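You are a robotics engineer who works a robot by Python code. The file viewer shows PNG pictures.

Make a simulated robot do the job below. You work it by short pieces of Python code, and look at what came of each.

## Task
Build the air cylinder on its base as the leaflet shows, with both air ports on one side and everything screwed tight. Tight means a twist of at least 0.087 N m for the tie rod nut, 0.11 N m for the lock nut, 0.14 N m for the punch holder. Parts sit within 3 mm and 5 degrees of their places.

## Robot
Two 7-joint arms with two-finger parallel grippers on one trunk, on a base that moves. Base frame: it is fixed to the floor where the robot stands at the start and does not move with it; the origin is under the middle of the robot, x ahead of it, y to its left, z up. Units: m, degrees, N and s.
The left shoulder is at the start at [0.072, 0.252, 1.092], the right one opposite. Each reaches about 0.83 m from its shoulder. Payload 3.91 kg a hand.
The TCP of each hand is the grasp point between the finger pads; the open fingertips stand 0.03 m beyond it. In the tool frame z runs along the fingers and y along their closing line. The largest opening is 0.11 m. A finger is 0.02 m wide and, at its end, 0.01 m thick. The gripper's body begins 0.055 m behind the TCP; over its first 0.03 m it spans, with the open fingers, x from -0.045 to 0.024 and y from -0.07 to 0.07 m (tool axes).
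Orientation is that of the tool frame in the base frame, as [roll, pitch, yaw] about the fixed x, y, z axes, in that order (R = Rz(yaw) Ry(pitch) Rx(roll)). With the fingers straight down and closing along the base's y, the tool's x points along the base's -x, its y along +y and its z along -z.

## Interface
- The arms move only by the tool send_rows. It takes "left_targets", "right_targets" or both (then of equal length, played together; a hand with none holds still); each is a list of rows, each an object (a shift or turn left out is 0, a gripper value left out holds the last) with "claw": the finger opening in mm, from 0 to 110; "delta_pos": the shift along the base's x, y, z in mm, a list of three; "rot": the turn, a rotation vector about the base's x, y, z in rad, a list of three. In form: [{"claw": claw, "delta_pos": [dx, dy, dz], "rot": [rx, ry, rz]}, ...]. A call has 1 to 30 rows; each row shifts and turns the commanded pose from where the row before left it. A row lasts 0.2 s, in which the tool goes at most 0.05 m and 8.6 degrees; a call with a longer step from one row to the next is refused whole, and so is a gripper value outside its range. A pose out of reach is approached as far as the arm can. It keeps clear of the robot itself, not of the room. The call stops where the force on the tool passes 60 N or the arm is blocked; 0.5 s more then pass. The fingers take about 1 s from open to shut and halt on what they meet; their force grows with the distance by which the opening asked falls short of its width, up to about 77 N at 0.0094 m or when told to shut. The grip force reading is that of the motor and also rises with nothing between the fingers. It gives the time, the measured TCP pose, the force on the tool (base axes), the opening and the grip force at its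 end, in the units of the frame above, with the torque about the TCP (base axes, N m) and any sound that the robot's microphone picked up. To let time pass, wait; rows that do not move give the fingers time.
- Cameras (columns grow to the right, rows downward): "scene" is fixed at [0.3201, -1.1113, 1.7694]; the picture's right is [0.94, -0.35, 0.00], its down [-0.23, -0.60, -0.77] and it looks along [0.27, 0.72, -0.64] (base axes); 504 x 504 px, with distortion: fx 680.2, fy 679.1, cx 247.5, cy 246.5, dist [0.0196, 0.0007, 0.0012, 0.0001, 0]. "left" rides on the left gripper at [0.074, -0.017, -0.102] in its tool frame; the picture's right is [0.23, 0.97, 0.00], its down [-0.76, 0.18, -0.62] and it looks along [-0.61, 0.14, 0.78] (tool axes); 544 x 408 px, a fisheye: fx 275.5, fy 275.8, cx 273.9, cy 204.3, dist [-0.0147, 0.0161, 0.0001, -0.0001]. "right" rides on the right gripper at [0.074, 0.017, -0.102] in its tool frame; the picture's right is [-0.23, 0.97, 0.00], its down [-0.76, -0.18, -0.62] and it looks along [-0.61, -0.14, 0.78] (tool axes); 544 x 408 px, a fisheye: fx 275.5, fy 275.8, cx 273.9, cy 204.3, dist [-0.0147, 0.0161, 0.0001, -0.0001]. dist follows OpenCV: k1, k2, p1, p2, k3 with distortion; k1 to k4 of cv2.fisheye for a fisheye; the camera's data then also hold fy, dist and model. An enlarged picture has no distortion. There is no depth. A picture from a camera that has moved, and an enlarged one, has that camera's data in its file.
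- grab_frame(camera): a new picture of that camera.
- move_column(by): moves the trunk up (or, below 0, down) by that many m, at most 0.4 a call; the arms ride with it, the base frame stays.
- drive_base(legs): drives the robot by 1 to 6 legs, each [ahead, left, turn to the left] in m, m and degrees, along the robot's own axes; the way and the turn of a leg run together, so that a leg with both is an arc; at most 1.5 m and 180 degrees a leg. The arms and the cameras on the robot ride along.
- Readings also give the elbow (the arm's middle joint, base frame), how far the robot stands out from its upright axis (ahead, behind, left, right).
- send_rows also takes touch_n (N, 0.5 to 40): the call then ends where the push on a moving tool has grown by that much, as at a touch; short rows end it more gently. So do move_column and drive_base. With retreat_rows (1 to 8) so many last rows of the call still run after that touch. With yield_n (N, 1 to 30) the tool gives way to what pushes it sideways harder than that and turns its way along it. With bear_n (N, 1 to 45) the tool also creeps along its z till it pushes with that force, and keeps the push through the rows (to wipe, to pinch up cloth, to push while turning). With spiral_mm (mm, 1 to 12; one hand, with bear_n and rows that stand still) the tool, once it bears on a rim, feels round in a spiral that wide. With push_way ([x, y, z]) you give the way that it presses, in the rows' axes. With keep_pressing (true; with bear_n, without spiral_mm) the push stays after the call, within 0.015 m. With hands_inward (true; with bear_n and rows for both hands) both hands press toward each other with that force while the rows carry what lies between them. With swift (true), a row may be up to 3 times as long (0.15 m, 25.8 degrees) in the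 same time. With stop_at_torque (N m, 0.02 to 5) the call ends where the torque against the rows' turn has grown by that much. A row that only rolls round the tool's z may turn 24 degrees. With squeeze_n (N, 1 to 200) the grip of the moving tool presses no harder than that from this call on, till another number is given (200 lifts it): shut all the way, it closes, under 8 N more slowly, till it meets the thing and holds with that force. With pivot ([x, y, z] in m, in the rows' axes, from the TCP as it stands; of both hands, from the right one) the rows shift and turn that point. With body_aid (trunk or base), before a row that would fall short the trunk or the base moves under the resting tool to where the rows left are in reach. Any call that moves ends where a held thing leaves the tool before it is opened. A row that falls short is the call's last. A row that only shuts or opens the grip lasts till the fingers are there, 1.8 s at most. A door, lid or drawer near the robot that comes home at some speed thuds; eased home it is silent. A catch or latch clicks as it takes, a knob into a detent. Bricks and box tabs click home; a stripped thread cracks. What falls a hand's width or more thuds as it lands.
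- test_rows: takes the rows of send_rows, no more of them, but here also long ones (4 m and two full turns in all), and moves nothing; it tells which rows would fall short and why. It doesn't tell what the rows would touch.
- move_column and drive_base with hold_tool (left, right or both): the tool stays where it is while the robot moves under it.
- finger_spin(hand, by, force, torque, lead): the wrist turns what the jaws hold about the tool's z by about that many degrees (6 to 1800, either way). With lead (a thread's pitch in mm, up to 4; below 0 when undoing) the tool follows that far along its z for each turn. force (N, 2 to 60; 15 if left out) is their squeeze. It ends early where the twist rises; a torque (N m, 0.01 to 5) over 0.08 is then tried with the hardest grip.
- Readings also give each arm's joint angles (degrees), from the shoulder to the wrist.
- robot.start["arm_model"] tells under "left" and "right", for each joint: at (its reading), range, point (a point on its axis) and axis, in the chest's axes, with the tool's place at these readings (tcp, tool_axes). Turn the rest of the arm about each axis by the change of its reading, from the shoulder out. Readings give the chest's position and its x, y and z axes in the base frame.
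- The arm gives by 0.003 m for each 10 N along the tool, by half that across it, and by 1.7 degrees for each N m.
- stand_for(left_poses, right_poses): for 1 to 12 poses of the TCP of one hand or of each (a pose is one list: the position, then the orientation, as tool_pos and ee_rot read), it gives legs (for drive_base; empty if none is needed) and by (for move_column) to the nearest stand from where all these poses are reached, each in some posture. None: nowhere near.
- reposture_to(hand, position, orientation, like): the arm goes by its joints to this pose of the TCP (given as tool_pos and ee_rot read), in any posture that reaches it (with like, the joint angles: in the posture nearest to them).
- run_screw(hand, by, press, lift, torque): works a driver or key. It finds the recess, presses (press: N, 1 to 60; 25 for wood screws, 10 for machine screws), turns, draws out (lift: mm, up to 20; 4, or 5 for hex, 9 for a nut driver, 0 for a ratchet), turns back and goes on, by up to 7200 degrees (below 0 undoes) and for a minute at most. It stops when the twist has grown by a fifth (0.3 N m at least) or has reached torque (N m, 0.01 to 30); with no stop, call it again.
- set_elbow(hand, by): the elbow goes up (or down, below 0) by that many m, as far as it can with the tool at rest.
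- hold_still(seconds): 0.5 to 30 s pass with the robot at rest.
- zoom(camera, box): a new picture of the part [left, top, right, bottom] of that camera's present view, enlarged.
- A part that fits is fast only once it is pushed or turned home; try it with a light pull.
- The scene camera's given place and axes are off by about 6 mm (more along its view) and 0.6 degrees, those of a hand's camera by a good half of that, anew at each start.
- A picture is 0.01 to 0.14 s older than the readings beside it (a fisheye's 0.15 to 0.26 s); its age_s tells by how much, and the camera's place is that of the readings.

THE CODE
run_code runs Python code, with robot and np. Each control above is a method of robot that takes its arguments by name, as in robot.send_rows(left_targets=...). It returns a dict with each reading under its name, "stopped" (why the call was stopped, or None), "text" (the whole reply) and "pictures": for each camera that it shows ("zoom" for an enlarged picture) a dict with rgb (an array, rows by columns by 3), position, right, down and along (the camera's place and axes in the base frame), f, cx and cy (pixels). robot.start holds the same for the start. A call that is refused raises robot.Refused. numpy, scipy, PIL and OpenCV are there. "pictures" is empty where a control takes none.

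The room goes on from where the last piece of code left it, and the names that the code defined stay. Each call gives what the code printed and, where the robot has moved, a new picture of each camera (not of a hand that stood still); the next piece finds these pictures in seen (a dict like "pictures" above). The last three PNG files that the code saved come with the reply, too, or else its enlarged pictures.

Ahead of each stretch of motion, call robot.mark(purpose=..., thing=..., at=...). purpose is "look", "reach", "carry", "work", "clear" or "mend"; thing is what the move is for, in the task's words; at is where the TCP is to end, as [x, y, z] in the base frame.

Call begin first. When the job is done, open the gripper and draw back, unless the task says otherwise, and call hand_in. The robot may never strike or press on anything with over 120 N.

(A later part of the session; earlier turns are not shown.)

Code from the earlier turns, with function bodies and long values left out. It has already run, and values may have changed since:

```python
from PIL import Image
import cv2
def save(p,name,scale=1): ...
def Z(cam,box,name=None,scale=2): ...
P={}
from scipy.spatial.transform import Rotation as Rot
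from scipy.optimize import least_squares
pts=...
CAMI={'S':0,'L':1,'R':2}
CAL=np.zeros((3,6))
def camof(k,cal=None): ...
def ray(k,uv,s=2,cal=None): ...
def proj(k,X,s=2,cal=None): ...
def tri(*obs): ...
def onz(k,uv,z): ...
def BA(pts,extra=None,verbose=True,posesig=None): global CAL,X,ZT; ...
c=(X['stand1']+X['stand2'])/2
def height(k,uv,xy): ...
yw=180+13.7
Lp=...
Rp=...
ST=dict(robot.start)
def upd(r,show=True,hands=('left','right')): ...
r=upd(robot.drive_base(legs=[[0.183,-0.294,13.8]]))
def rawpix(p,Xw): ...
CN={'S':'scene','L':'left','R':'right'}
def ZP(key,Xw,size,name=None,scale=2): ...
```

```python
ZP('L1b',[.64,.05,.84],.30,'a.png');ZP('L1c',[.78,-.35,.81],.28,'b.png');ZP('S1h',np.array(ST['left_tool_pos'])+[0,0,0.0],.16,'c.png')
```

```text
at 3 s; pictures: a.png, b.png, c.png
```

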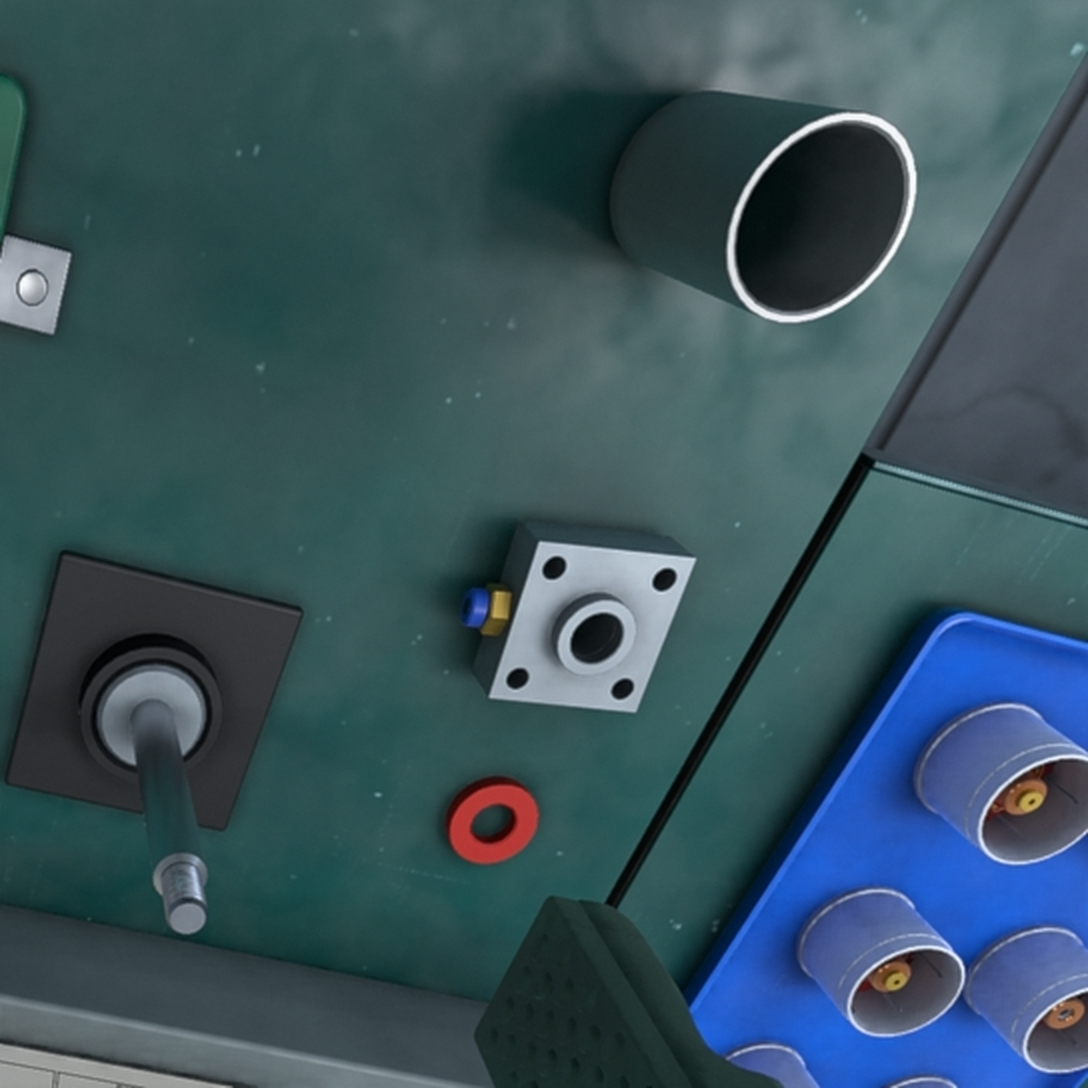

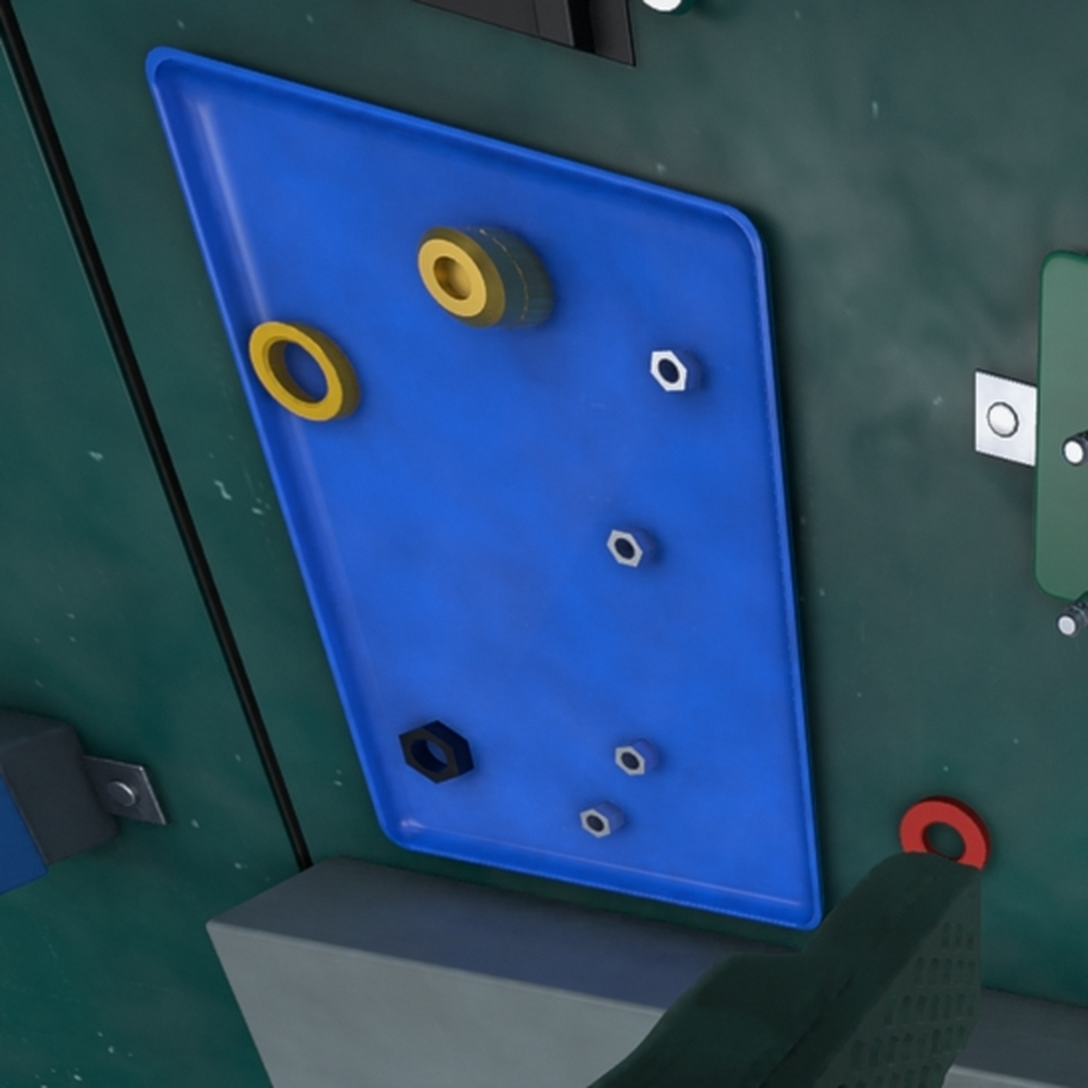

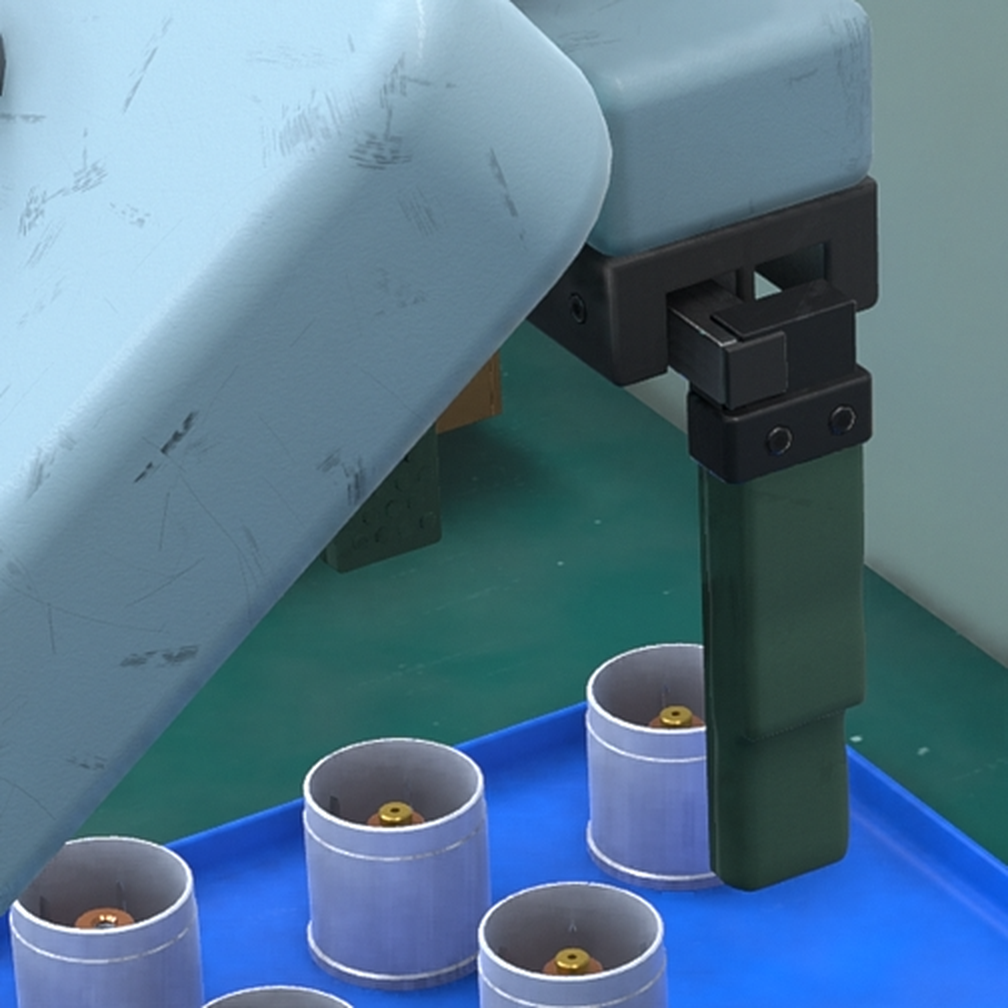

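```python
import re
from scipy.sparse import lil_matrix
def add(k,d):
    for n,uv in d.items(): pts.setdefault(n,[]); pts[n]=[o for o in pts[n] if o[0]!=k]+[(k,uv)]
pts['rNR']=pts.pop('rodtop')
for n in ['c1','c2','c3','wring','wb2','tube']: pts.pop(n,None)
add('S_base',dict(rNL=(349,61),rFR=(634,94)))
add('S_left',dict(rNL=(628,668),rNR=(698,736),rFR=(806,689),ptop=(766,307)))
add('S_tray',dict(n3=(598,351),n4=(704,346),lock=(804,482),ringR=(386,146)))
add('L1a',dict(rNR=(357,495),rNL=(649,573),rFR=(345,809),rFL=(616,877),bolt1=(227,436),bolt2=(1034,654),speck10=(110,403),speck9=(532,1052),boss=(612,576)))
add('R1a',dict(rNR=(650,698),rNL=(854,655),rFR=(575,857),rFL=(759,821),bolt1=(34,659),bolt2=(534,543),boss=(355,632),speck9=(167,873),speck8=(165,292),speck2=(779,496),speck1=(878,815),speck3=(1023,424),stand1=(815,690),stand2=(447,955)))
add('R1b',dict(punch=(514,302),n1=(765,266),n2=(665,552),n3=(641,847),n4=(577,955),yellow=(195,523),lock=(334,957),speck7=(214,37)))
add('L1b',dict(caph2=(554,567),caph1=(664,579),caph3=(517,678),caph4=(623,689),capboss=(596,637),ringL=(493,823),ptop=(186,917),speck1=(378,795),speck2=(261,367),speck3=(448,400),stand1=(302,610),stand2=(7,783),bolt2=(32,287)))
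add('L1c',dict(punch=(453,278),n1=(668,371),n2=(625,548),n3=(630,760),n4=(595,822),yellow=(296,371),lock=(429,753),ringR=(943,841),bolt1=(1002,419),speck7=(661,168),speck6=(875,108)))
STA={}
def sta(k): return re.match(r'[LR]\d+',k).group(0) if k[0]!='S' else None
def camof(k,cal=None):
    p=P[k]
    if cal is None: c=CAL[CAMI[k[0]]]+STA.get(sta(k),0)
    else: c=cal
    if 'R0' not in p:
        R0=np.stack([p['right'],p['down'],p['along']],1);U,_,Vt=np.linalg.svd(R0); p['R0']=U@Vt
    R0=p['R0']
    return np.array(p['position'])+R0@c[3:], R0@Rot.from_rotvec(c[:3]).as_matrix()
KNOWN=[]  # (key, uv, X, sigma_uv)
def BA(verbose=True,ps=.0003,rs=.0007,extra=None):
    global CAL,X,ZT,STA
    names=[n for n in pts if len({sta(k) for k,_ in pts[n]})>1]; X0=np.array([tri(*pts[n])[0] for n in names])
    keys=sorted({k for n in names for k,_ in pts[n]})
    ss=sorted({sta(k) for k in keys if sta(k)});ns=len(ss)
    ob={k:([i for i,n in enumerate(names) for kk,uv in pts[n] if kk==k],np.array([uv for n in names for kk,uv in pts[n] if kk==k],float)) for k in keys}
    sig=np.array([[.0105/1.5]*3+[.005,.005,.01],[.006/1.5]*3+[.0025,.0025,.004],[.006/1.5]*3+[.0025,.0025,.004]])
    sp=[i for i,n in enumerate(names) if n.startswith('speck')]
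    def f(v):
        cal=v[:18].reshape(3,6);zt=v[18];so=v[19:19+6*ns].reshape(-1,6);X=v[19+6*ns:].reshape(-1,3)
        r=[(cal/sig).ravel(),(X[sp,2]-zt)/.0002,(so/np.array([rs]*3+[ps]*3)).ravel()]
        D=dict(zip(names,X))
        for grp in (['rNR','rNL','rFR','rFL'],['n1','n2','n3','n4'],['caph1','caph2','caph3','caph4'],['bolt1','bolt2'],['ringL','ringR']):
            z=np.array([D[g][2] for g in grp]);r.append((z-z.mean())/.0001)
        r.append(((D['rNR']+D['rNL']+D['rFR']+D['rFL'])/4-D['boss'])[:2]/.0001)
        for k in keys:
            c=cal[CAMI[k[0]]]+(so[ss.index(sta(k))] if sta(k) else 0)
            r.append(((proj(k,X[ob[k][0]],cal=c)-ob[k][1])/P[k].get('sig',1.0)).ravel())
        for k,uv,Xk,sg in KNOWN: r.append((proj(k,Xk,cal=cal[CAMI[k[0]]])-uv)/sg)
        if extra: r.append(np.array(extra(D,cal,zt)))
        return np.concatenate(r)
    s=least_squares(f,np.r_[CAL.ravel(),ZT,np.zeros(6*ns),X0.ravel()],loss='soft_l1',x_scale=.001,f_scale=1.5,max_nfev=25)
    CAL=s.x[:18].reshape(3,6);ZT=s.x[18];X=dict(zip(names,s.x[19+6*ns:].reshape(-1,3)));STA=dict(zip(ss,s.x[19:19+6*ns].reshape(-1,6)))
    cov=np.linalg.inv(s.jac.T@s.jac);sd=np.sqrt(np.diag(cov))
    print('cost',s.cost,'zt',ZT,sd[18]);print(CAL*1e3);print(sd[:18].reshape(3,6)*1e3)
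    for k in STA: print(k,STA[k]*1e3)
    for i,n in enumerate(names):
        e=[(k,round(float(np.linalg.norm(proj(k,X[n])-uv)),1)) for k,uv in pts[n]]
        e=[a for a in e if a[1]>2]
        if (verbose and not n.startswith('speck')) or e: print(n,X[n],e)
BA()
```

```text
cost 897.4132455291593 zt 0.8034778011162302 0.0025978320277477173
[[ 4.6897 -5.4882 -0.7979 -6.3541  0.3975  4.691 ]
 [-3.5016  1.4541 -0.4485 -0.8021  3.1449 -0.442 ]
 [-3.459  -5.862   0.81   -1.352  -0.7249  3.6362]]
[[1.0455 1.4707 1.3868 3.0008 2.3863 4.0706]
 [1.2127 1.2943 1.5241 1.5628 1.8515 2.6479]
 [1.1551 1.3653 1.492  2.0434 1.9345 2.7122]]
L0 [-0.548  -0.0347  0.0832  0.0862  0.1222 -0.2779]
L1 [ 0.424   0.0782 -0.0971 -0.0982 -0.0847  0.2739]
R0 [-0.4115 -0.2515 -0.1982 -0.1245  0.148  -0.0825]
R1 [ 0.3033  0.1168  0.2243  0.1044 -0.1601  0.1011]
capboss [0.6163 0.0962 0.8393] []
caph1 [0.5918 0.1068 0.8318] []
caph2 [0.6055 0.0716 0.8318] []
caph3 [0.6407 0.0855 0.8318] []
caph4 [0.6268 0.1207 0.8318] []
ringL [0.6945 0.1255 0.8113] []
stand1 [0.6606 0.0139 0.8073] []
stand2 [ 0.767  -0.0502  0.8079] []
boss [ 0.634  -0.1916  0.8471] [('R1a', 2.2)]
bolt1 [ 0.6525 -0.266   0.8099] []
bolt2 [ 0.6156 -0.1173  0.8098] [('L0b', 2.3)]
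punch [ 0.6868 -0.4144  0.8377] []
yellow [ 0.7426 -0.4714  0.8162] []
n1 [ 0.6867 -0.3631  0.8185] []
n2 [ 0.7472 -0.3714  0.8185] []
wb1 [ 0.5754 -0.3959  0.8042] []
speck7 [ 0.6389 -0.3773  0.8033] [('S_w', 3.1), ('R1b', 510.2), ('L1c', 2.3)]
rNR [ 0.6202 -0.2144  0.9626] []
rNL [ 0.6111 -0.1778  0.9626] []
rFR [ 0.6569 -0.2053  0.9626] []
ptop [ 0.7132 -0.0189  0.9634] []
n3 [ 0.8235 -0.3636  0.8185] []
n4 [ 0.8558 -0.3738  0.8186] []
lock [ 0.8573 -0.4333  0.8179] []
ringR [ 0.8042 -0.2506  0.8113] []
rFL [ 0.6477 -0.1686  0.9626] []
at 3 s; pictures: none, as the robot has not moved
```

```python
pts['speck7']=[o for o in pts['speck7'] if o[0]!='R1b']
BA(False)
def Rm(e): return Rot.from_euler('xyz',e,degrees=True).as_matrix()
def toolpt(k,v): return P[k]['tcp']+np.array(v)@Rm(P[k]['rot']).T
def hp(h,v): return np.array(ST[h+'_tool_pos'])+np.array(v)@Rm(ST[h+'_ee_rot']).T
def overlay(k,lines,name,s=2,gamma=1,dots=(),crop=None):
    im=cv2.resize(P[k]['rgb'],None,fx=s,fy=s,interpolation=cv2.INTER_CUBIC)
    if gamma!=1: im=(255*(im/255.)**gamma).astype(np.uint8)
    cols=[(255,0,255),(255,255,0),(0,255,255),(0,255,0),(255,128,0)]
    for i,L in enumerate(lines):
        uv=proj(k,np.array(L),s);cv2.polylines(im,[np.round(uv*16).astype(np.int32)],False,cols[i%5],1,cv2.LINE_AA,4)
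    for d in dots:
        uv=proj(k,d,s);cv2.drawMarker(im,tuple(int(round(a)) for a in uv),(255,0,0),cv2.MARKER_CROSS,9,1)
    if crop: im=im[crop[1]:crop[3],crop[0]:crop[2]]
    if name: Image.fromarray(im).save(name)
    return im
def circ(c,r,R=np.eye(3),n=73,a0=0):
    a=np.linspace(0,2*np.pi,n)+a0;return np.array(c)+np.stack([r*np.cos(a),r*np.sin(a),0*a],1)@R.T
def fing(k,w):
    return [toolpt(k,[[.01,s*w/2,-.02],[.01,s*w/2,.03],[-.01,s*w/2,.03],[-.01,s*w/2,-.02]]) for s in(1,-1)]
ims=[]
for h,c in (('left','L'),('right','R')):
    row=[]
    for s,n in((-1,'m'),(1,'p')):
        k=c+'1f'+n;ZP(k,hp(h,[0,s*.055,.02]),.05);row.append(overlay(k,fing(k,.11),None,s=1,gamma=.6))
    ims.append(np.hstack(row))
Image.fromarray(np.vstack(ims)).save('a.png')
```

```text
cost 48.604745806985946 zt 0.8037427794295813 0.002610265554900922
[[ 4.9515 -5.6117 -0.616  -6.3059  0.5882  5.2624]
 [-3.367   1.507  -0.2585 -0.7541  3.2849 -0.5265]
 [-3.4784 -5.3555  0.916  -1.4234 -0.7206  3.688 ]]
[[1.0373 1.4677 1.383  2.9968 2.396  4.0933]
 [1.2052 1.2937 1.5205 1.5639 1.8647 2.6599]
 [1.1474 1.3593 1.4877 2.0575 1.9431 2.7215]]
L0 [-0.5791 -0.0435  0.0351  0.0782  0.129  -0.2874]
L1 [ 0.4546  0.0885 -0.043  -0.0894 -0.0902  0.2825]
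R0 [-0.3948 -0.3229 -0.1196 -0.1189  0.1421 -0.0845]
R1 [ 0.2876  0.1893  0.148   0.0981 -0.154   0.1034]
boss [ 0.6339 -0.1915  0.8473] [('R1a', 2.1)]
bolt2 [ 0.6155 -0.1172  0.81  ] [('L0b', 2.3)]
at 3 s; pictures: a.png
```

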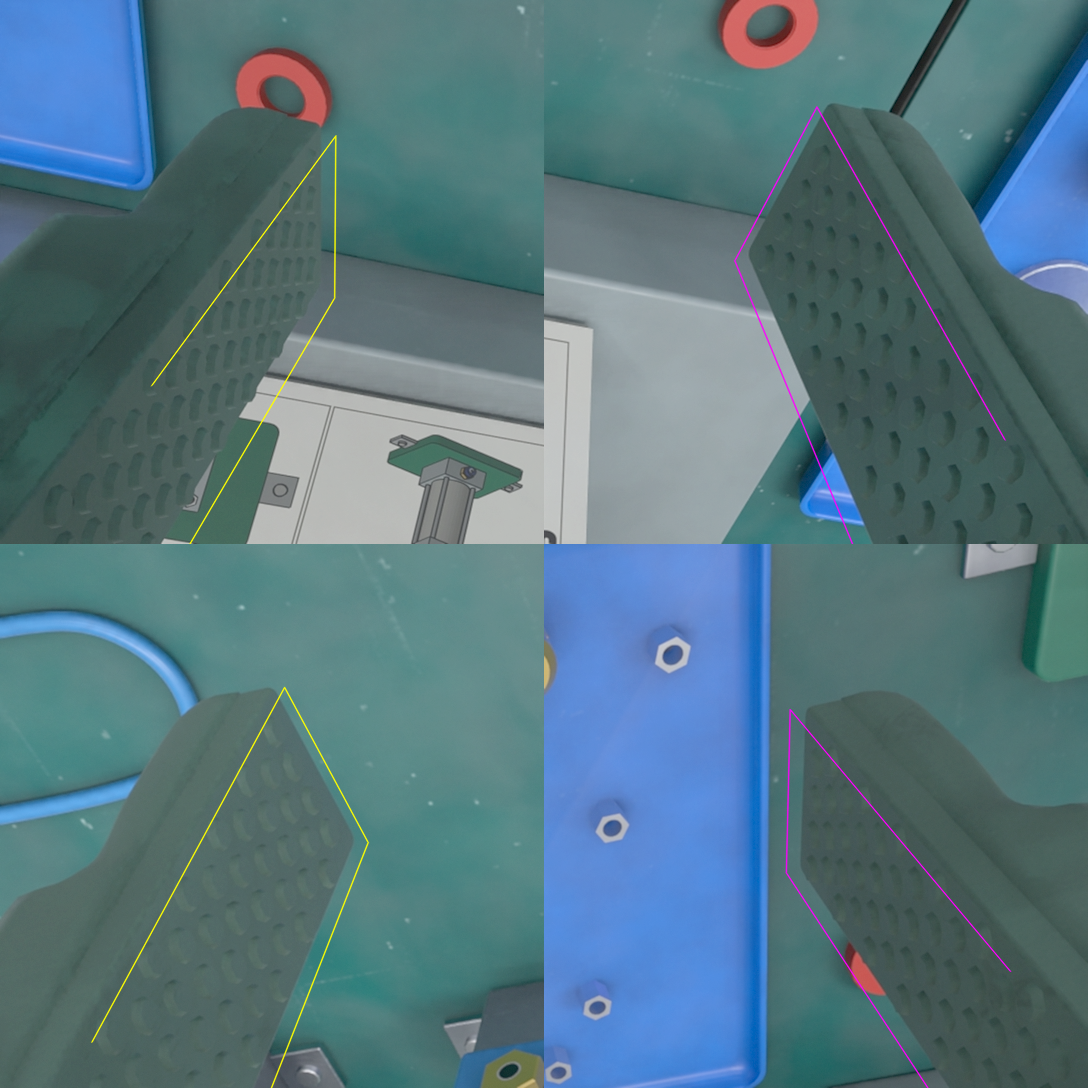

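```python
FK=[('L1fm',(321,124),1,-1),('L1fm',(322,283),-1,-1),('L1fp',(282,103),1,1),('L1fp',(204,254),-1,1),('R1fm',(273,143),1,-1),('R1fm',(353,294),-1,-1),('R1fp',(262,165),1,1),('R1fp',(256,324),-1,1)]
G=np.array([.0097,.0555,.03])
def BA(verbose=True,ps=.0003,rs=.0007,extra=None):
    global CAL,X,ZT,STA,G
    names=[n for n in pts if len({sta(k) for k,_ in pts[n]})>1]; X0=np.array([tri(*pts[n])[0] for n in names])
    keys=sorted({k for n in names for k,_ in pts[n]})
    ss=sorted({sta(k) for k in keys if sta(k)});ns=len(ss)
    ob={k:([i for i,n in enumerate(names) for kk,uv in pts[n] if kk==k],np.array([uv for n in names for kk,uv in pts[n] if kk==k],float)) for k in keys}
    sig=np.array([[.0105/1.5]*3+[.005,.005,.01],[.006/1.5]*3+[.0025,.0025,.004],[.006/1.5]*3+[.0025,.0025,.004]])
    sp=[i for i,n in enumerate(names) if n.startswith('speck')]
    def f(v):
        g=v[-3:];v=v[:-3]
        cal=v[:18].reshape(3,6);zt=v[18];so=v[19:19+6*ns].reshape(-1,6);X=v[19+6*ns:].reshape(-1,3)
        r=[(cal/sig).ravel(),(X[sp,2]-zt)/.0002,(so/np.array([rs]*3+[ps]*3)).ravel(),(g-[.0097,.0555,.03])/[.0005,.0005,.0007]]
        D=dict(zip(names,X))
        for grp in (['rNR','rNL','rFR','rFL'],['n1','n2','n3','n4'],['caph1','caph2','caph3','caph4'],['bolt1','bolt2'],['ringL','ringR']):
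            z=np.array([D[g_][2] for g_ in grp]);r.append((z-z.mean())/.0001)
        r.append(((D['rNR']+D['rNL']+D['rFR']+D['rFL'])/4-D['boss'])[:2]/.0001)
        for k in keys:
            c=cal[CAMI[k[0]]]+(so[ss.index(sta(k))] if sta(k) else 0)
            r.append(((proj(k,X[ob[k][0]],cal=c)-ob[k][1])/P[k].get('sig',1.0)).ravel())
        for k,uv,sx,sy in FK: r.append((proj(k,toolpt(k,g*[sx,sy,1]),s=1,cal=cal[CAMI[k[0]]])-uv)/2.5)
        if extra: r.append(np.array(extra(D,cal,zt)))
        return np.concatenate(r)
    s=least_squares(f,np.r_[CAL.ravel(),ZT,np.zeros(6*ns),X0.ravel(),G],loss='soft_l1',x_scale=.001,f_scale=1.5,max_nfev=25)
    G=s.x[-3:];CAL=s.x[:18].reshape(3,6);ZT=s.x[18];X=dict(zip(names,s.x[19+6*ns:-3].reshape(-1,3)));STA=dict(zip(ss,s.x[19:19+6*ns].reshape(-1,6)))
    cov=np.linalg.inv(s.jac.T@s.jac);sd=np.sqrt(np.diag(cov))
    print('cost',s.cost,'zt',ZT,sd[18],'G',G);print(CAL*1e3);print(sd[:18].reshape(3,6)*1e3)
    for k in STA: print(k,STA[k]*1e3)
    for i,n in enumerate(names):
        e=[(k,round(float(np.linalg.norm(proj(k,X[n])-uv)),1)) for k,uv in pts[n]]
        e=[a for a in e if a[1]>2*P[a[0]].get('sig',1.0)]
        if (verbose and not n.startswith('speck')) or e: print(n,X[n],e)
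BA()
print(np.linalg.norm(X['rNR']-X['rFL'])/2**.5,np.linalg.norm(X['rNL']-X['rFR'])/2**.5)
d=X['rFR']+X['rFL']-X['rNR']-X['rNL'];print(np.degrees(np.arctan2(d[1],d[0])))
d=X['bolt2']-X['bolt1'];print(np.degrees(np.arctan2(d[1],d[0]))-90)
```

```text
cost 53.48590892398026 zt 0.8022712517534968 0.0013922662060687648 G [0.0096 0.0558 0.0299]
[[ 4.9601 -6.1133 -0.8944 -4.6231  1.2188  6.1263]
 [-2.7181  1.6869 -0.7726 -0.7832  3.9116  1.3425]
 [-3.649  -4.7558  0.4184 -1.4116 -0.8458  5.4775]]
[[0.9593 1.0744 0.9422 1.4609 1.4183 1.6032]
 [1.1231 0.9966 0.9327 0.2176 0.4988 1.2657]
 [1.1196 0.987  0.9041 0.2083 0.498  1.2401]]
L0 [-0.2933  0.0601  0.1991  0.1471  0.017  -0.3777]
L1 [ 0.4474 -0.0276 -0.0493 -0.1473 -0.2999  0.2405]
R0 [-0.4493 -0.2153 -0.0123 -0.0371  0.1727 -0.106 ]
R1 [0.1682 0.0963 0.3869 0.1002 0.0608 0.1748]
capboss [0.6172 0.0966 0.8381] []
caph1 [0.5928 0.1072 0.8306] []
caph2 [0.6065 0.0721 0.8306] []
caph3 [0.6417 0.086  0.8306] []
caph4 [0.6278 0.1212 0.8306] []
ringL [0.6955 0.1261 0.8101] []
stand1 [0.6616 0.0144 0.8061] []
stand2 [ 0.768  -0.0497  0.8067] []
boss [ 0.6352 -0.1911  0.8457] []
bolt1 [ 0.6536 -0.2656  0.8086] []
bolt2 [ 0.6166 -0.1168  0.8085] [('L0b', 2.2)]
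punch [ 0.6881 -0.414   0.8365] []
yellow [ 0.7439 -0.471   0.8149] []
n1 [ 0.6879 -0.3627  0.8173] []
n2 [ 0.7484 -0.371   0.8173] []
wb1 [ 0.5766 -0.3956  0.8029] []
rNR [ 0.6214 -0.2139  0.9612] []
rNL [ 0.6123 -0.1773  0.9612] []
rFR [ 0.6581 -0.2048  0.9612] []
ptop [ 0.7144 -0.0182  0.9621] []
n3 [ 0.8247 -0.3632  0.8173] []
n4 [ 0.857  -0.3733  0.8173] []
lock [ 0.8585 -0.4329  0.8167] []
ringR [ 0.8053 -0.2502  0.8101] []
rFL [ 0.649  -0.168   0.9612] []
0.03783921922545369 0.03779847050286326
14.018891947193667
13.960811554209087
at 3 s; pictures: none, as the robot has not moved
```

```python
from scipy.spatial.transform import Slerp
YAW=14.0
U=np.array([np.cos(np.radians(YAW)),np.sin(np.radians(YAW)),0]);V=np.array([-U[1],U[0],0]);UP=np.array([0,0,1.])
def down(yaw): return Rot.from_euler('xyz',[180,0,180+yaw],degrees=True)
def pos(h): return np.array(ST[h+'_tool_pos'],float)
def rot(h): return Rot.from_euler('xyz',ST[h+'_ee_rot'],degrees=True)
def mkrows(h,wps,R=None,claw=None,step=.04,astep=7.5,blend=.04,n=None,rspan=(0,1),cspan=0.0,p0=None,R0=None):
    p0=pos(h) if p0 is None else p0;R0=rot(h) if R0 is None else R0
    W=[p0]+[np.array(w,float) for w in wps];path=[W[0]]
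    for i in range(1,len(W)-1):
        a,b,c=W[i-1],W[i],W[i+1];la,lc=np.linalg.norm(a-b),np.linalg.norm(c-b)
        ra,rc=min(blend,la/2),min(blend,lc/2)
        A=b+(a-b)/la*ra;C=b+(c-b)/lc*rc
        for t in np.linspace(0,1,12): path.append((1-t)**2*A+2*t*(1-t)*b+t*t*C)
    path.append(W[-1]);path=np.array(path)
    s=np.r_[0,np.cumsum(np.linalg.norm(np.diff(path,axis=0),axis=1))];L=s[-1]
    rv=np.zeros(3) if R is None else (R*R0.inv()).as_rotvec()
    ang=np.degrees(np.linalg.norm(rv))
    def prof(n):
        w=np.ones(n)
        if n>=3: w[0]=.5;w[-1]=.4
        if n>=6: w[1]=.85;w[-2]=.75;w[-1]=.3
        return np.r_[0,np.cumsum(w)]/w.sum()
    def ok(n):
        f=prof(n);g=np.clip((f-rspan[0])/(rspan[1]-rspan[0]),0,1)
        return np.diff(f).max()*L<=step+1e-9 and np.diff(g).max()*ang<=astep
    if n is None:
        n=1
        while not ok(n): n+=1
    f=prof(n);g=np.clip((f-rspan[0])/(rspan[1]-rspan[0]),0,1)
    Q=np.stack([np.interp(f*L,s,path[:,j]) for j in range(3)],1) if L>1e-9 else np.tile(p0,(n+1,1))
    rows=[]
    for i in range(n):
        r={'delta_pos':[float(x) for x in (Q[i+1]-Q[i])*1000],'rot':[float(x) for x in rv*(g[i+1]-g[i])]}
        if claw is not None and f[i+1]>=cspan: r['claw']=float(claw)
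        rows.append(r)
    return rows
def send(h,rows,show=True,**kw):
    for i in range(0,len(rows),30):
        r=upd(robot.send_rows(**{h+'_targets':rows[i:i+30]},**kw),show,(h,))
        if r['stopped']:
            if not show: print('STOP',r['stopped'])
            break
    return r
def test(h,rows): 
    if len(rows)>30:
        k=int(np.ceil(len(rows)/30));rows=[{'delta_pos':np.sum([r['delta_pos'] for r in rows[i:i+k]],0).tolist(),'rot':np.sum([r['rot'] for r in rows[i:i+k]],0).tolist()} for i in range(0,len(rows),k)]
    t=robot.test_rows(**{h+'_targets':rows})['text'];print('test:',t);return t
tgt=np.r_[X['ringL'][:2],.875]
rows=mkrows('left',[np.r_[X['ringL'][:2],1.06],tgt],down(YAW),claw=56,blend=.09,step=.045)
t=test('left',rows);print(len(rows))
```

```text
test: every row is in reach
12
at 3 s; pictures: scene
```

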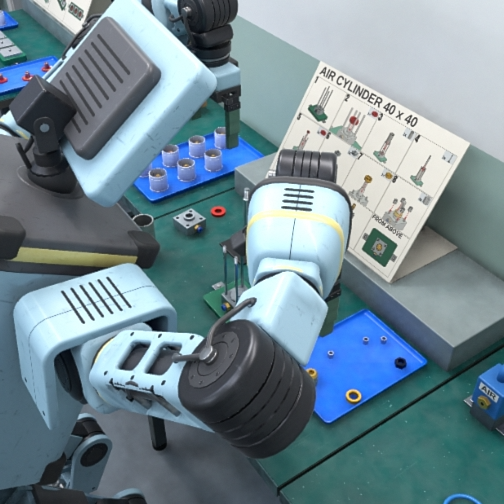

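```python
robot.mark(purpose='reach',thing='first red bumper ring',at=[*X['ringL'][:2].tolist(),.834])
r=send('left',rows);print(tgt, r['chest position'],r['right_tool_pos'])
ZP('L2a',X['ringL'],.09,'a.png');ZP('L2b',X['capboss'],.09,'b.png');ZP('S2',X['ringL']+[0,0,.02],.15,'c.png')
```

```text
t 6.0 stopped: None
  left [0.6963, 0.126, 0.8747] [180.0, 0.0, -166.1] F [-0.1, -0.6, 0.1] T [-0.01, -0.01, -0.01] open 0.0565 grip 0.0 q [121.4, 44.1, -95.9, 91.3, -89.4, 84.8, -132.8]
  extra {"left joints allow a turn about the tool's z of": [40.0, -300.0]}
[0.6955 0.1261 0.875 ] [0.2658, -0.2465, 1.1017] [0.6246, -0.486, 1.1128]
at 6 s; pictures: scene, left, a.png, b.png, c.png
```

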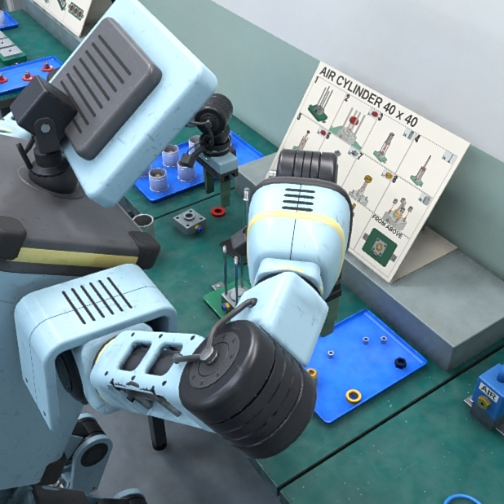

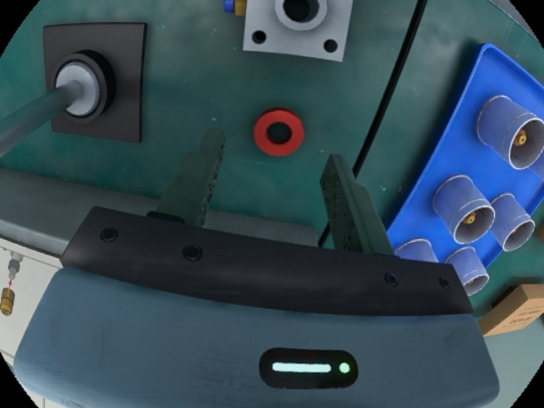

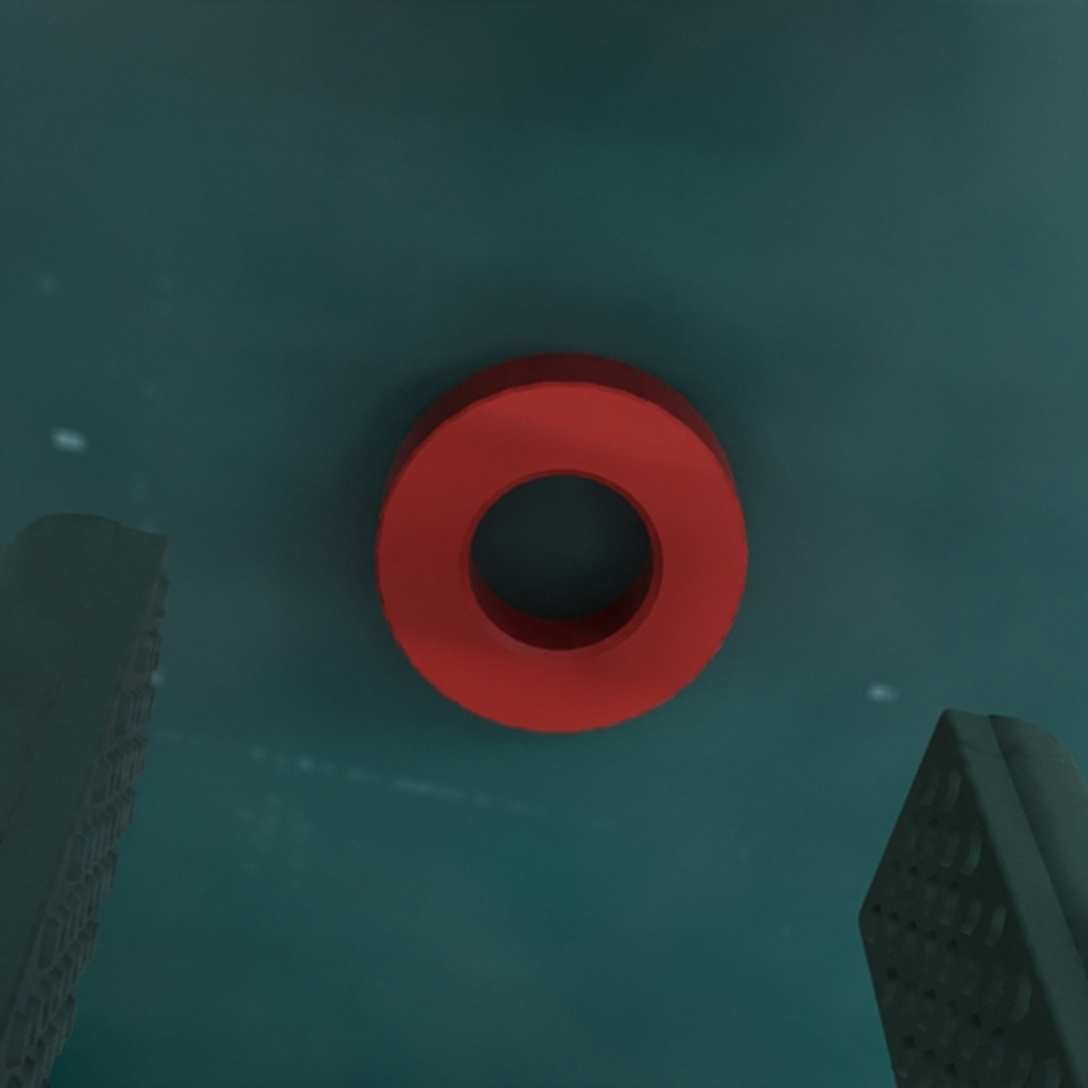

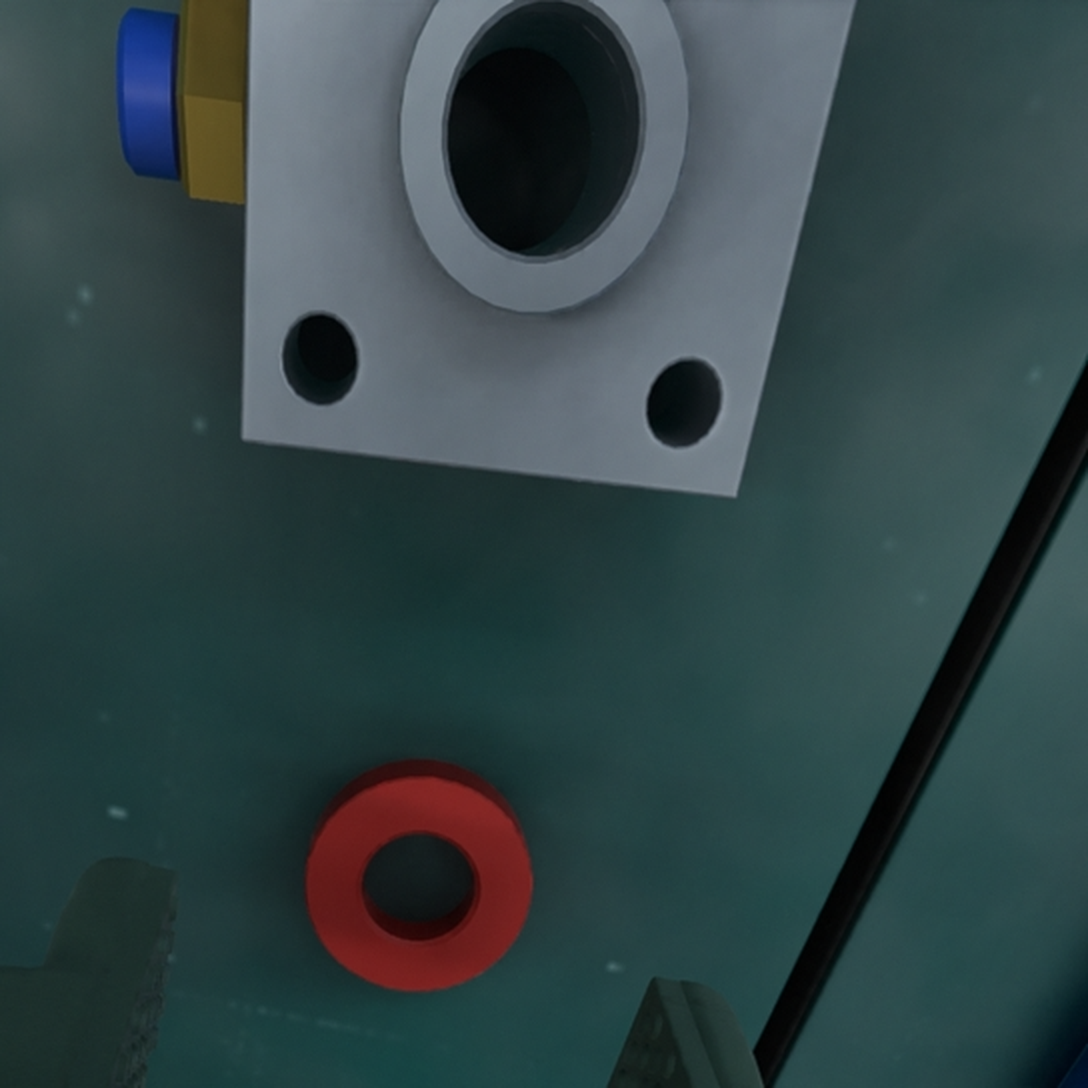

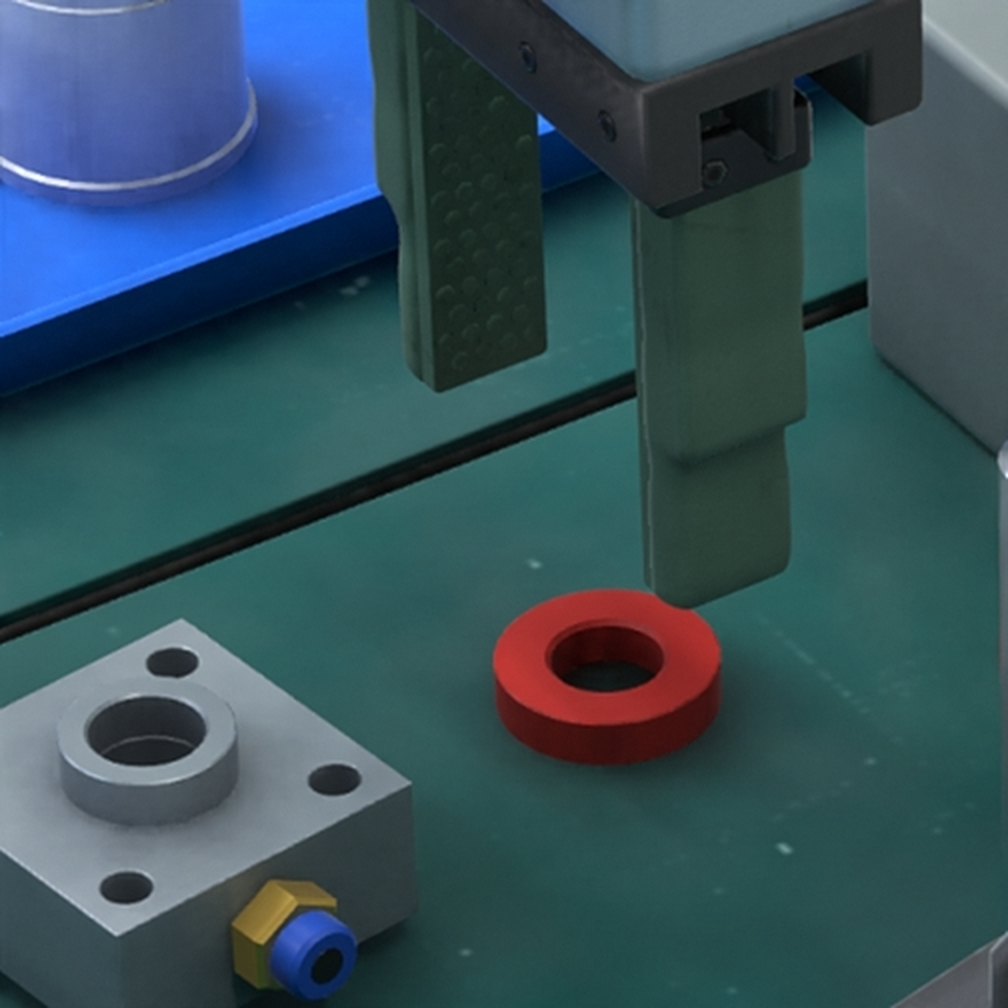

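```python
from scipy.ndimage import map_coordinates, gaussian_filter, gaussian_filter1d
def fitcirc(k,c,r,R=np.eye(3),w=.0015,arange=(0,360),fixr=False,it=3,show=True):
    img=gaussian_filter(P[k]['rgb'].astype(float),(0.7,0.7,0));c=np.array(c,float)
    a=np.radians(np.linspace(arange[0],arange[1],120,endpoint=False));D=np.stack([np.cos(a),np.sin(a),0*a],1)
    for _ in range(it):
        t=np.linspace(-w,w,61)
        Q=c+((r+t)[None,:,None]*D[:,None,:])@R.T
        uv=proj(k,Q,s=1)
        v=np.stack([map_coordinates(img[...,j],[uv[...,1],uv[...,0]],order=1,mode='nearest') for j in range(3)],-1)
        g=np.linalg.norm(gaussian_filter1d(v,2,axis=1,order=1),axis=-1);g[:,:3]=0;g[:,-3:]=0
        i=g.argmax(1);wt=g.max(1);E=(r+t[i])[:,None]*D[:,:2];wt=np.minimum(wt/np.median(wt),1.2)
        s=least_squares(lambda x:wt*(np.linalg.norm(E-x[:2],axis=1)-(r if fixr else x[2])),[0,0,r],loss='cauchy',f_scale=.00012,x_scale=.001)
        c=c+R@np.r_[s.x[:2],0];r=r if fixr else s.x[2];w=max(w*.6,.0005)
    if show: print(k,'c',c,'dia mm',round(2000*r,2),'res',round(float(np.median(abs(s.fun)))*1e3,3),'uv',proj(k,c))
    return c,r
c,rr=fitcirc('L2a',X['ringL'],.0172);add('L2a',dict(ringL=tuple(proj('L2a',c)),speck1=(68,440),speck11=(880,693)));P['L2a']['sig']=2
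c,rr=fitcirc('S2',X['ringL'],.0172);add('S2',dict(ringL=tuple(proj('S2',c)),speck1=(784,849),speck11=(534,564),caph2=(126,887),caph3=(334,779),caph4=(172,662),capboss=(146,731)));P['S2']['sig']=1.5
add('L2b',dict(caph3=(320,359),caph4=(684,403)));P['L2b']['sig']=2
P['S2']['tcp']=pos('left');P['S2']['rot']=np.array(ST['left_ee_rot'])
P['S1h']['tcp']=P['L1a']['tcp'];P['S1h']['rot']=P['L1a']['rot']
print(proj('S2',toolpt('S2',[[G[0],.0565/2+.0008,G[2]],[-G[0],.0565/2+.0008,G[2]]])),'vs (438,392),(547,352)')
print(proj('S1h',toolpt('S1h',[[G[0],G[1],G[2]],[-G[0],G[1],G[2]]])),'vs (342,572),(441,540)')
def ex(D,cal,zt):
    return [(np.linalg.norm(D['rNR']-D['rFL'])/2**.5-.038)/.0001,(np.linalg.norm(D['rNL']-D['rFR'])/2**.5-.038)/.0001]
BA(extra=ex)
print(proj('S2',toolpt('S2',[[G[0],.0565/2+.0008,G[2]],[-G[0],.0565/2+.0008,G[2]]])),'vs (438,392),(547,352)')
print(proj('S1h',toolpt('S1h',[[G[0],G[1],G[2]],[-G[0],G[1],G[2]]])),'vs (342,572),(441,540)')
```

```text
L2a c [0.6967 0.1279 0.8101] dia mm 34.57 res 0.189 uv [558.917  558.5323]
S2 c [0.6957 0.1261 0.8101] dia mm 33.76 res 0.071 uv [606.3126 656.2105]
[[443.4982 393.4749]
 [553.2096 351.4095]] vs (438,392),(547,352)
[[352.3023 571.8558]
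 [453.8091 538.8843]] vs (342,572),(441,540)
cost 72.03793435089534 zt 0.8008699586428911 0.0014633394371153167 G [0.0096 0.0561 0.03  ]
[[ 5.6103 -5.0015 -0.7739 -5.3959  2.1002  2.5448]
 [-4.207   2.1671  0.091  -0.8568  3.853   0.2508]
 [-3.8595 -5.1611  0.9141 -1.3885 -0.8562  5.1054]]
[[0.823  0.9016 0.9631 1.3888 1.3552 1.5598]
 [1.041  0.9675 0.9214 0.2143 0.5071 1.3714]
 [1.0778 0.9693 0.8576 0.2078 0.5051 1.3373]]
L0 [-0.2767  0.7506  0.1935  0.9956  0.0805 -0.4529]
L1 [ 0.0436 -0.3038  0.123  -0.1136  0.0194  1.0042]
L2 [ 0.2984 -0.1186 -0.0624 -0.1507 -0.3259 -0.7385]
R0 [ 0.0255  0.0785 -0.0878  0.0793 -0.0397 -0.0652]
R1 [-0.2325 -0.3377  0.511  -0.1741  0.183   0.457 ]
capboss [0.6184 0.0985 0.8366] []
caph1 [0.5939 0.1093 0.8289] []
caph2 [0.6076 0.074  0.8289] []
caph3 [0.6432 0.088  0.8289] []
caph4 [0.6293 0.1234 0.8289] []
ringL [0.6969 0.1279 0.8089] []
stand1 [0.6629 0.0158 0.8047] []
stand2 [ 0.7696 -0.0486  0.8054] []
boss [ 0.6359 -0.1907  0.8448] [('R1a', 2.2)]
bolt1 [ 0.6545 -0.2653  0.8073] []
bolt2 [ 0.6176 -0.116   0.8072] [('L0b', 2.3)]
punch [ 0.689  -0.4142  0.8352] []
yellow [ 0.745  -0.4715  0.8135] []
n1 [ 0.6888 -0.3627  0.816 ] []
n2 [ 0.7496 -0.3711  0.816 ] []
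wb1 [ 0.5771 -0.3957  0.8016] []
rNR [ 0.622  -0.2136  0.9607] []
rNL [ 0.6129 -0.1768  0.9606] []
rFR [ 0.6589 -0.2046  0.9606] []
ptop [ 0.7156 -0.0173  0.9616] []
n3 [ 0.8262 -0.3633  0.816 ] []
n4 [ 0.8586 -0.3735  0.816 ] []
lock [ 0.86   -0.4333  0.8154] []
ringR [ 0.8069 -0.2499  0.8089] []
rFL [ 0.6497 -0.1676  0.9606] []
[[437.9394 396.8494]
 [547.9233 354.6859]] vs (438,392),(547,352)
[[349.4514 575.1905]
 [451.1144 542.1825]] vs (342,572),(441,540)
at 6 s; pictures: none, as the robot has not moved
```

```python
def local(k):
    # forget the fitted per-station offset: measure against the hand's own reading
    STA.pop(sta(k),None)
local('L2a')
c,rr=fitcirc('L2a',X['ringL'],.017,w=.0008)
if abs(2*rr-.034)<.0008:
    tgt=np.r_[c[:2],.8338]
    rows=mkrows('left',[tgt],down(YAW),step=.02)+[{'claw':0.0}]
    r=send('left',rows,squeeze_n=15);print(tgt)
    ZP('L3a',hp('left',[0,0,.025]),.08,'a.png');ZP('S3',X['ringL']+[0,0,.01],.13,'b.png')
```

```text
L2a c [0.6977 0.1288 0.8089] dia mm 33.73 res 0.033 uv [560.9049 566.7571]
t 9.1 stopped: None
  left [0.6975, 0.1291, 0.8356] [180.0, 0.0, -166.1] F [-0.3, 0.2, -0.5] T [0.02, -0.01, 0.01] open 0.0327 grip 20.0 q [117.4, 43.6, -96.9, 89.5, -92.1, 81.0, -133.7]
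  extra {"left joints allow a turn about the tool's z of": [30.0, -300.0]}
[0.6977 0.1288 0.8338]
at 9 s; pictures: scene, left, a.png, b.png
```

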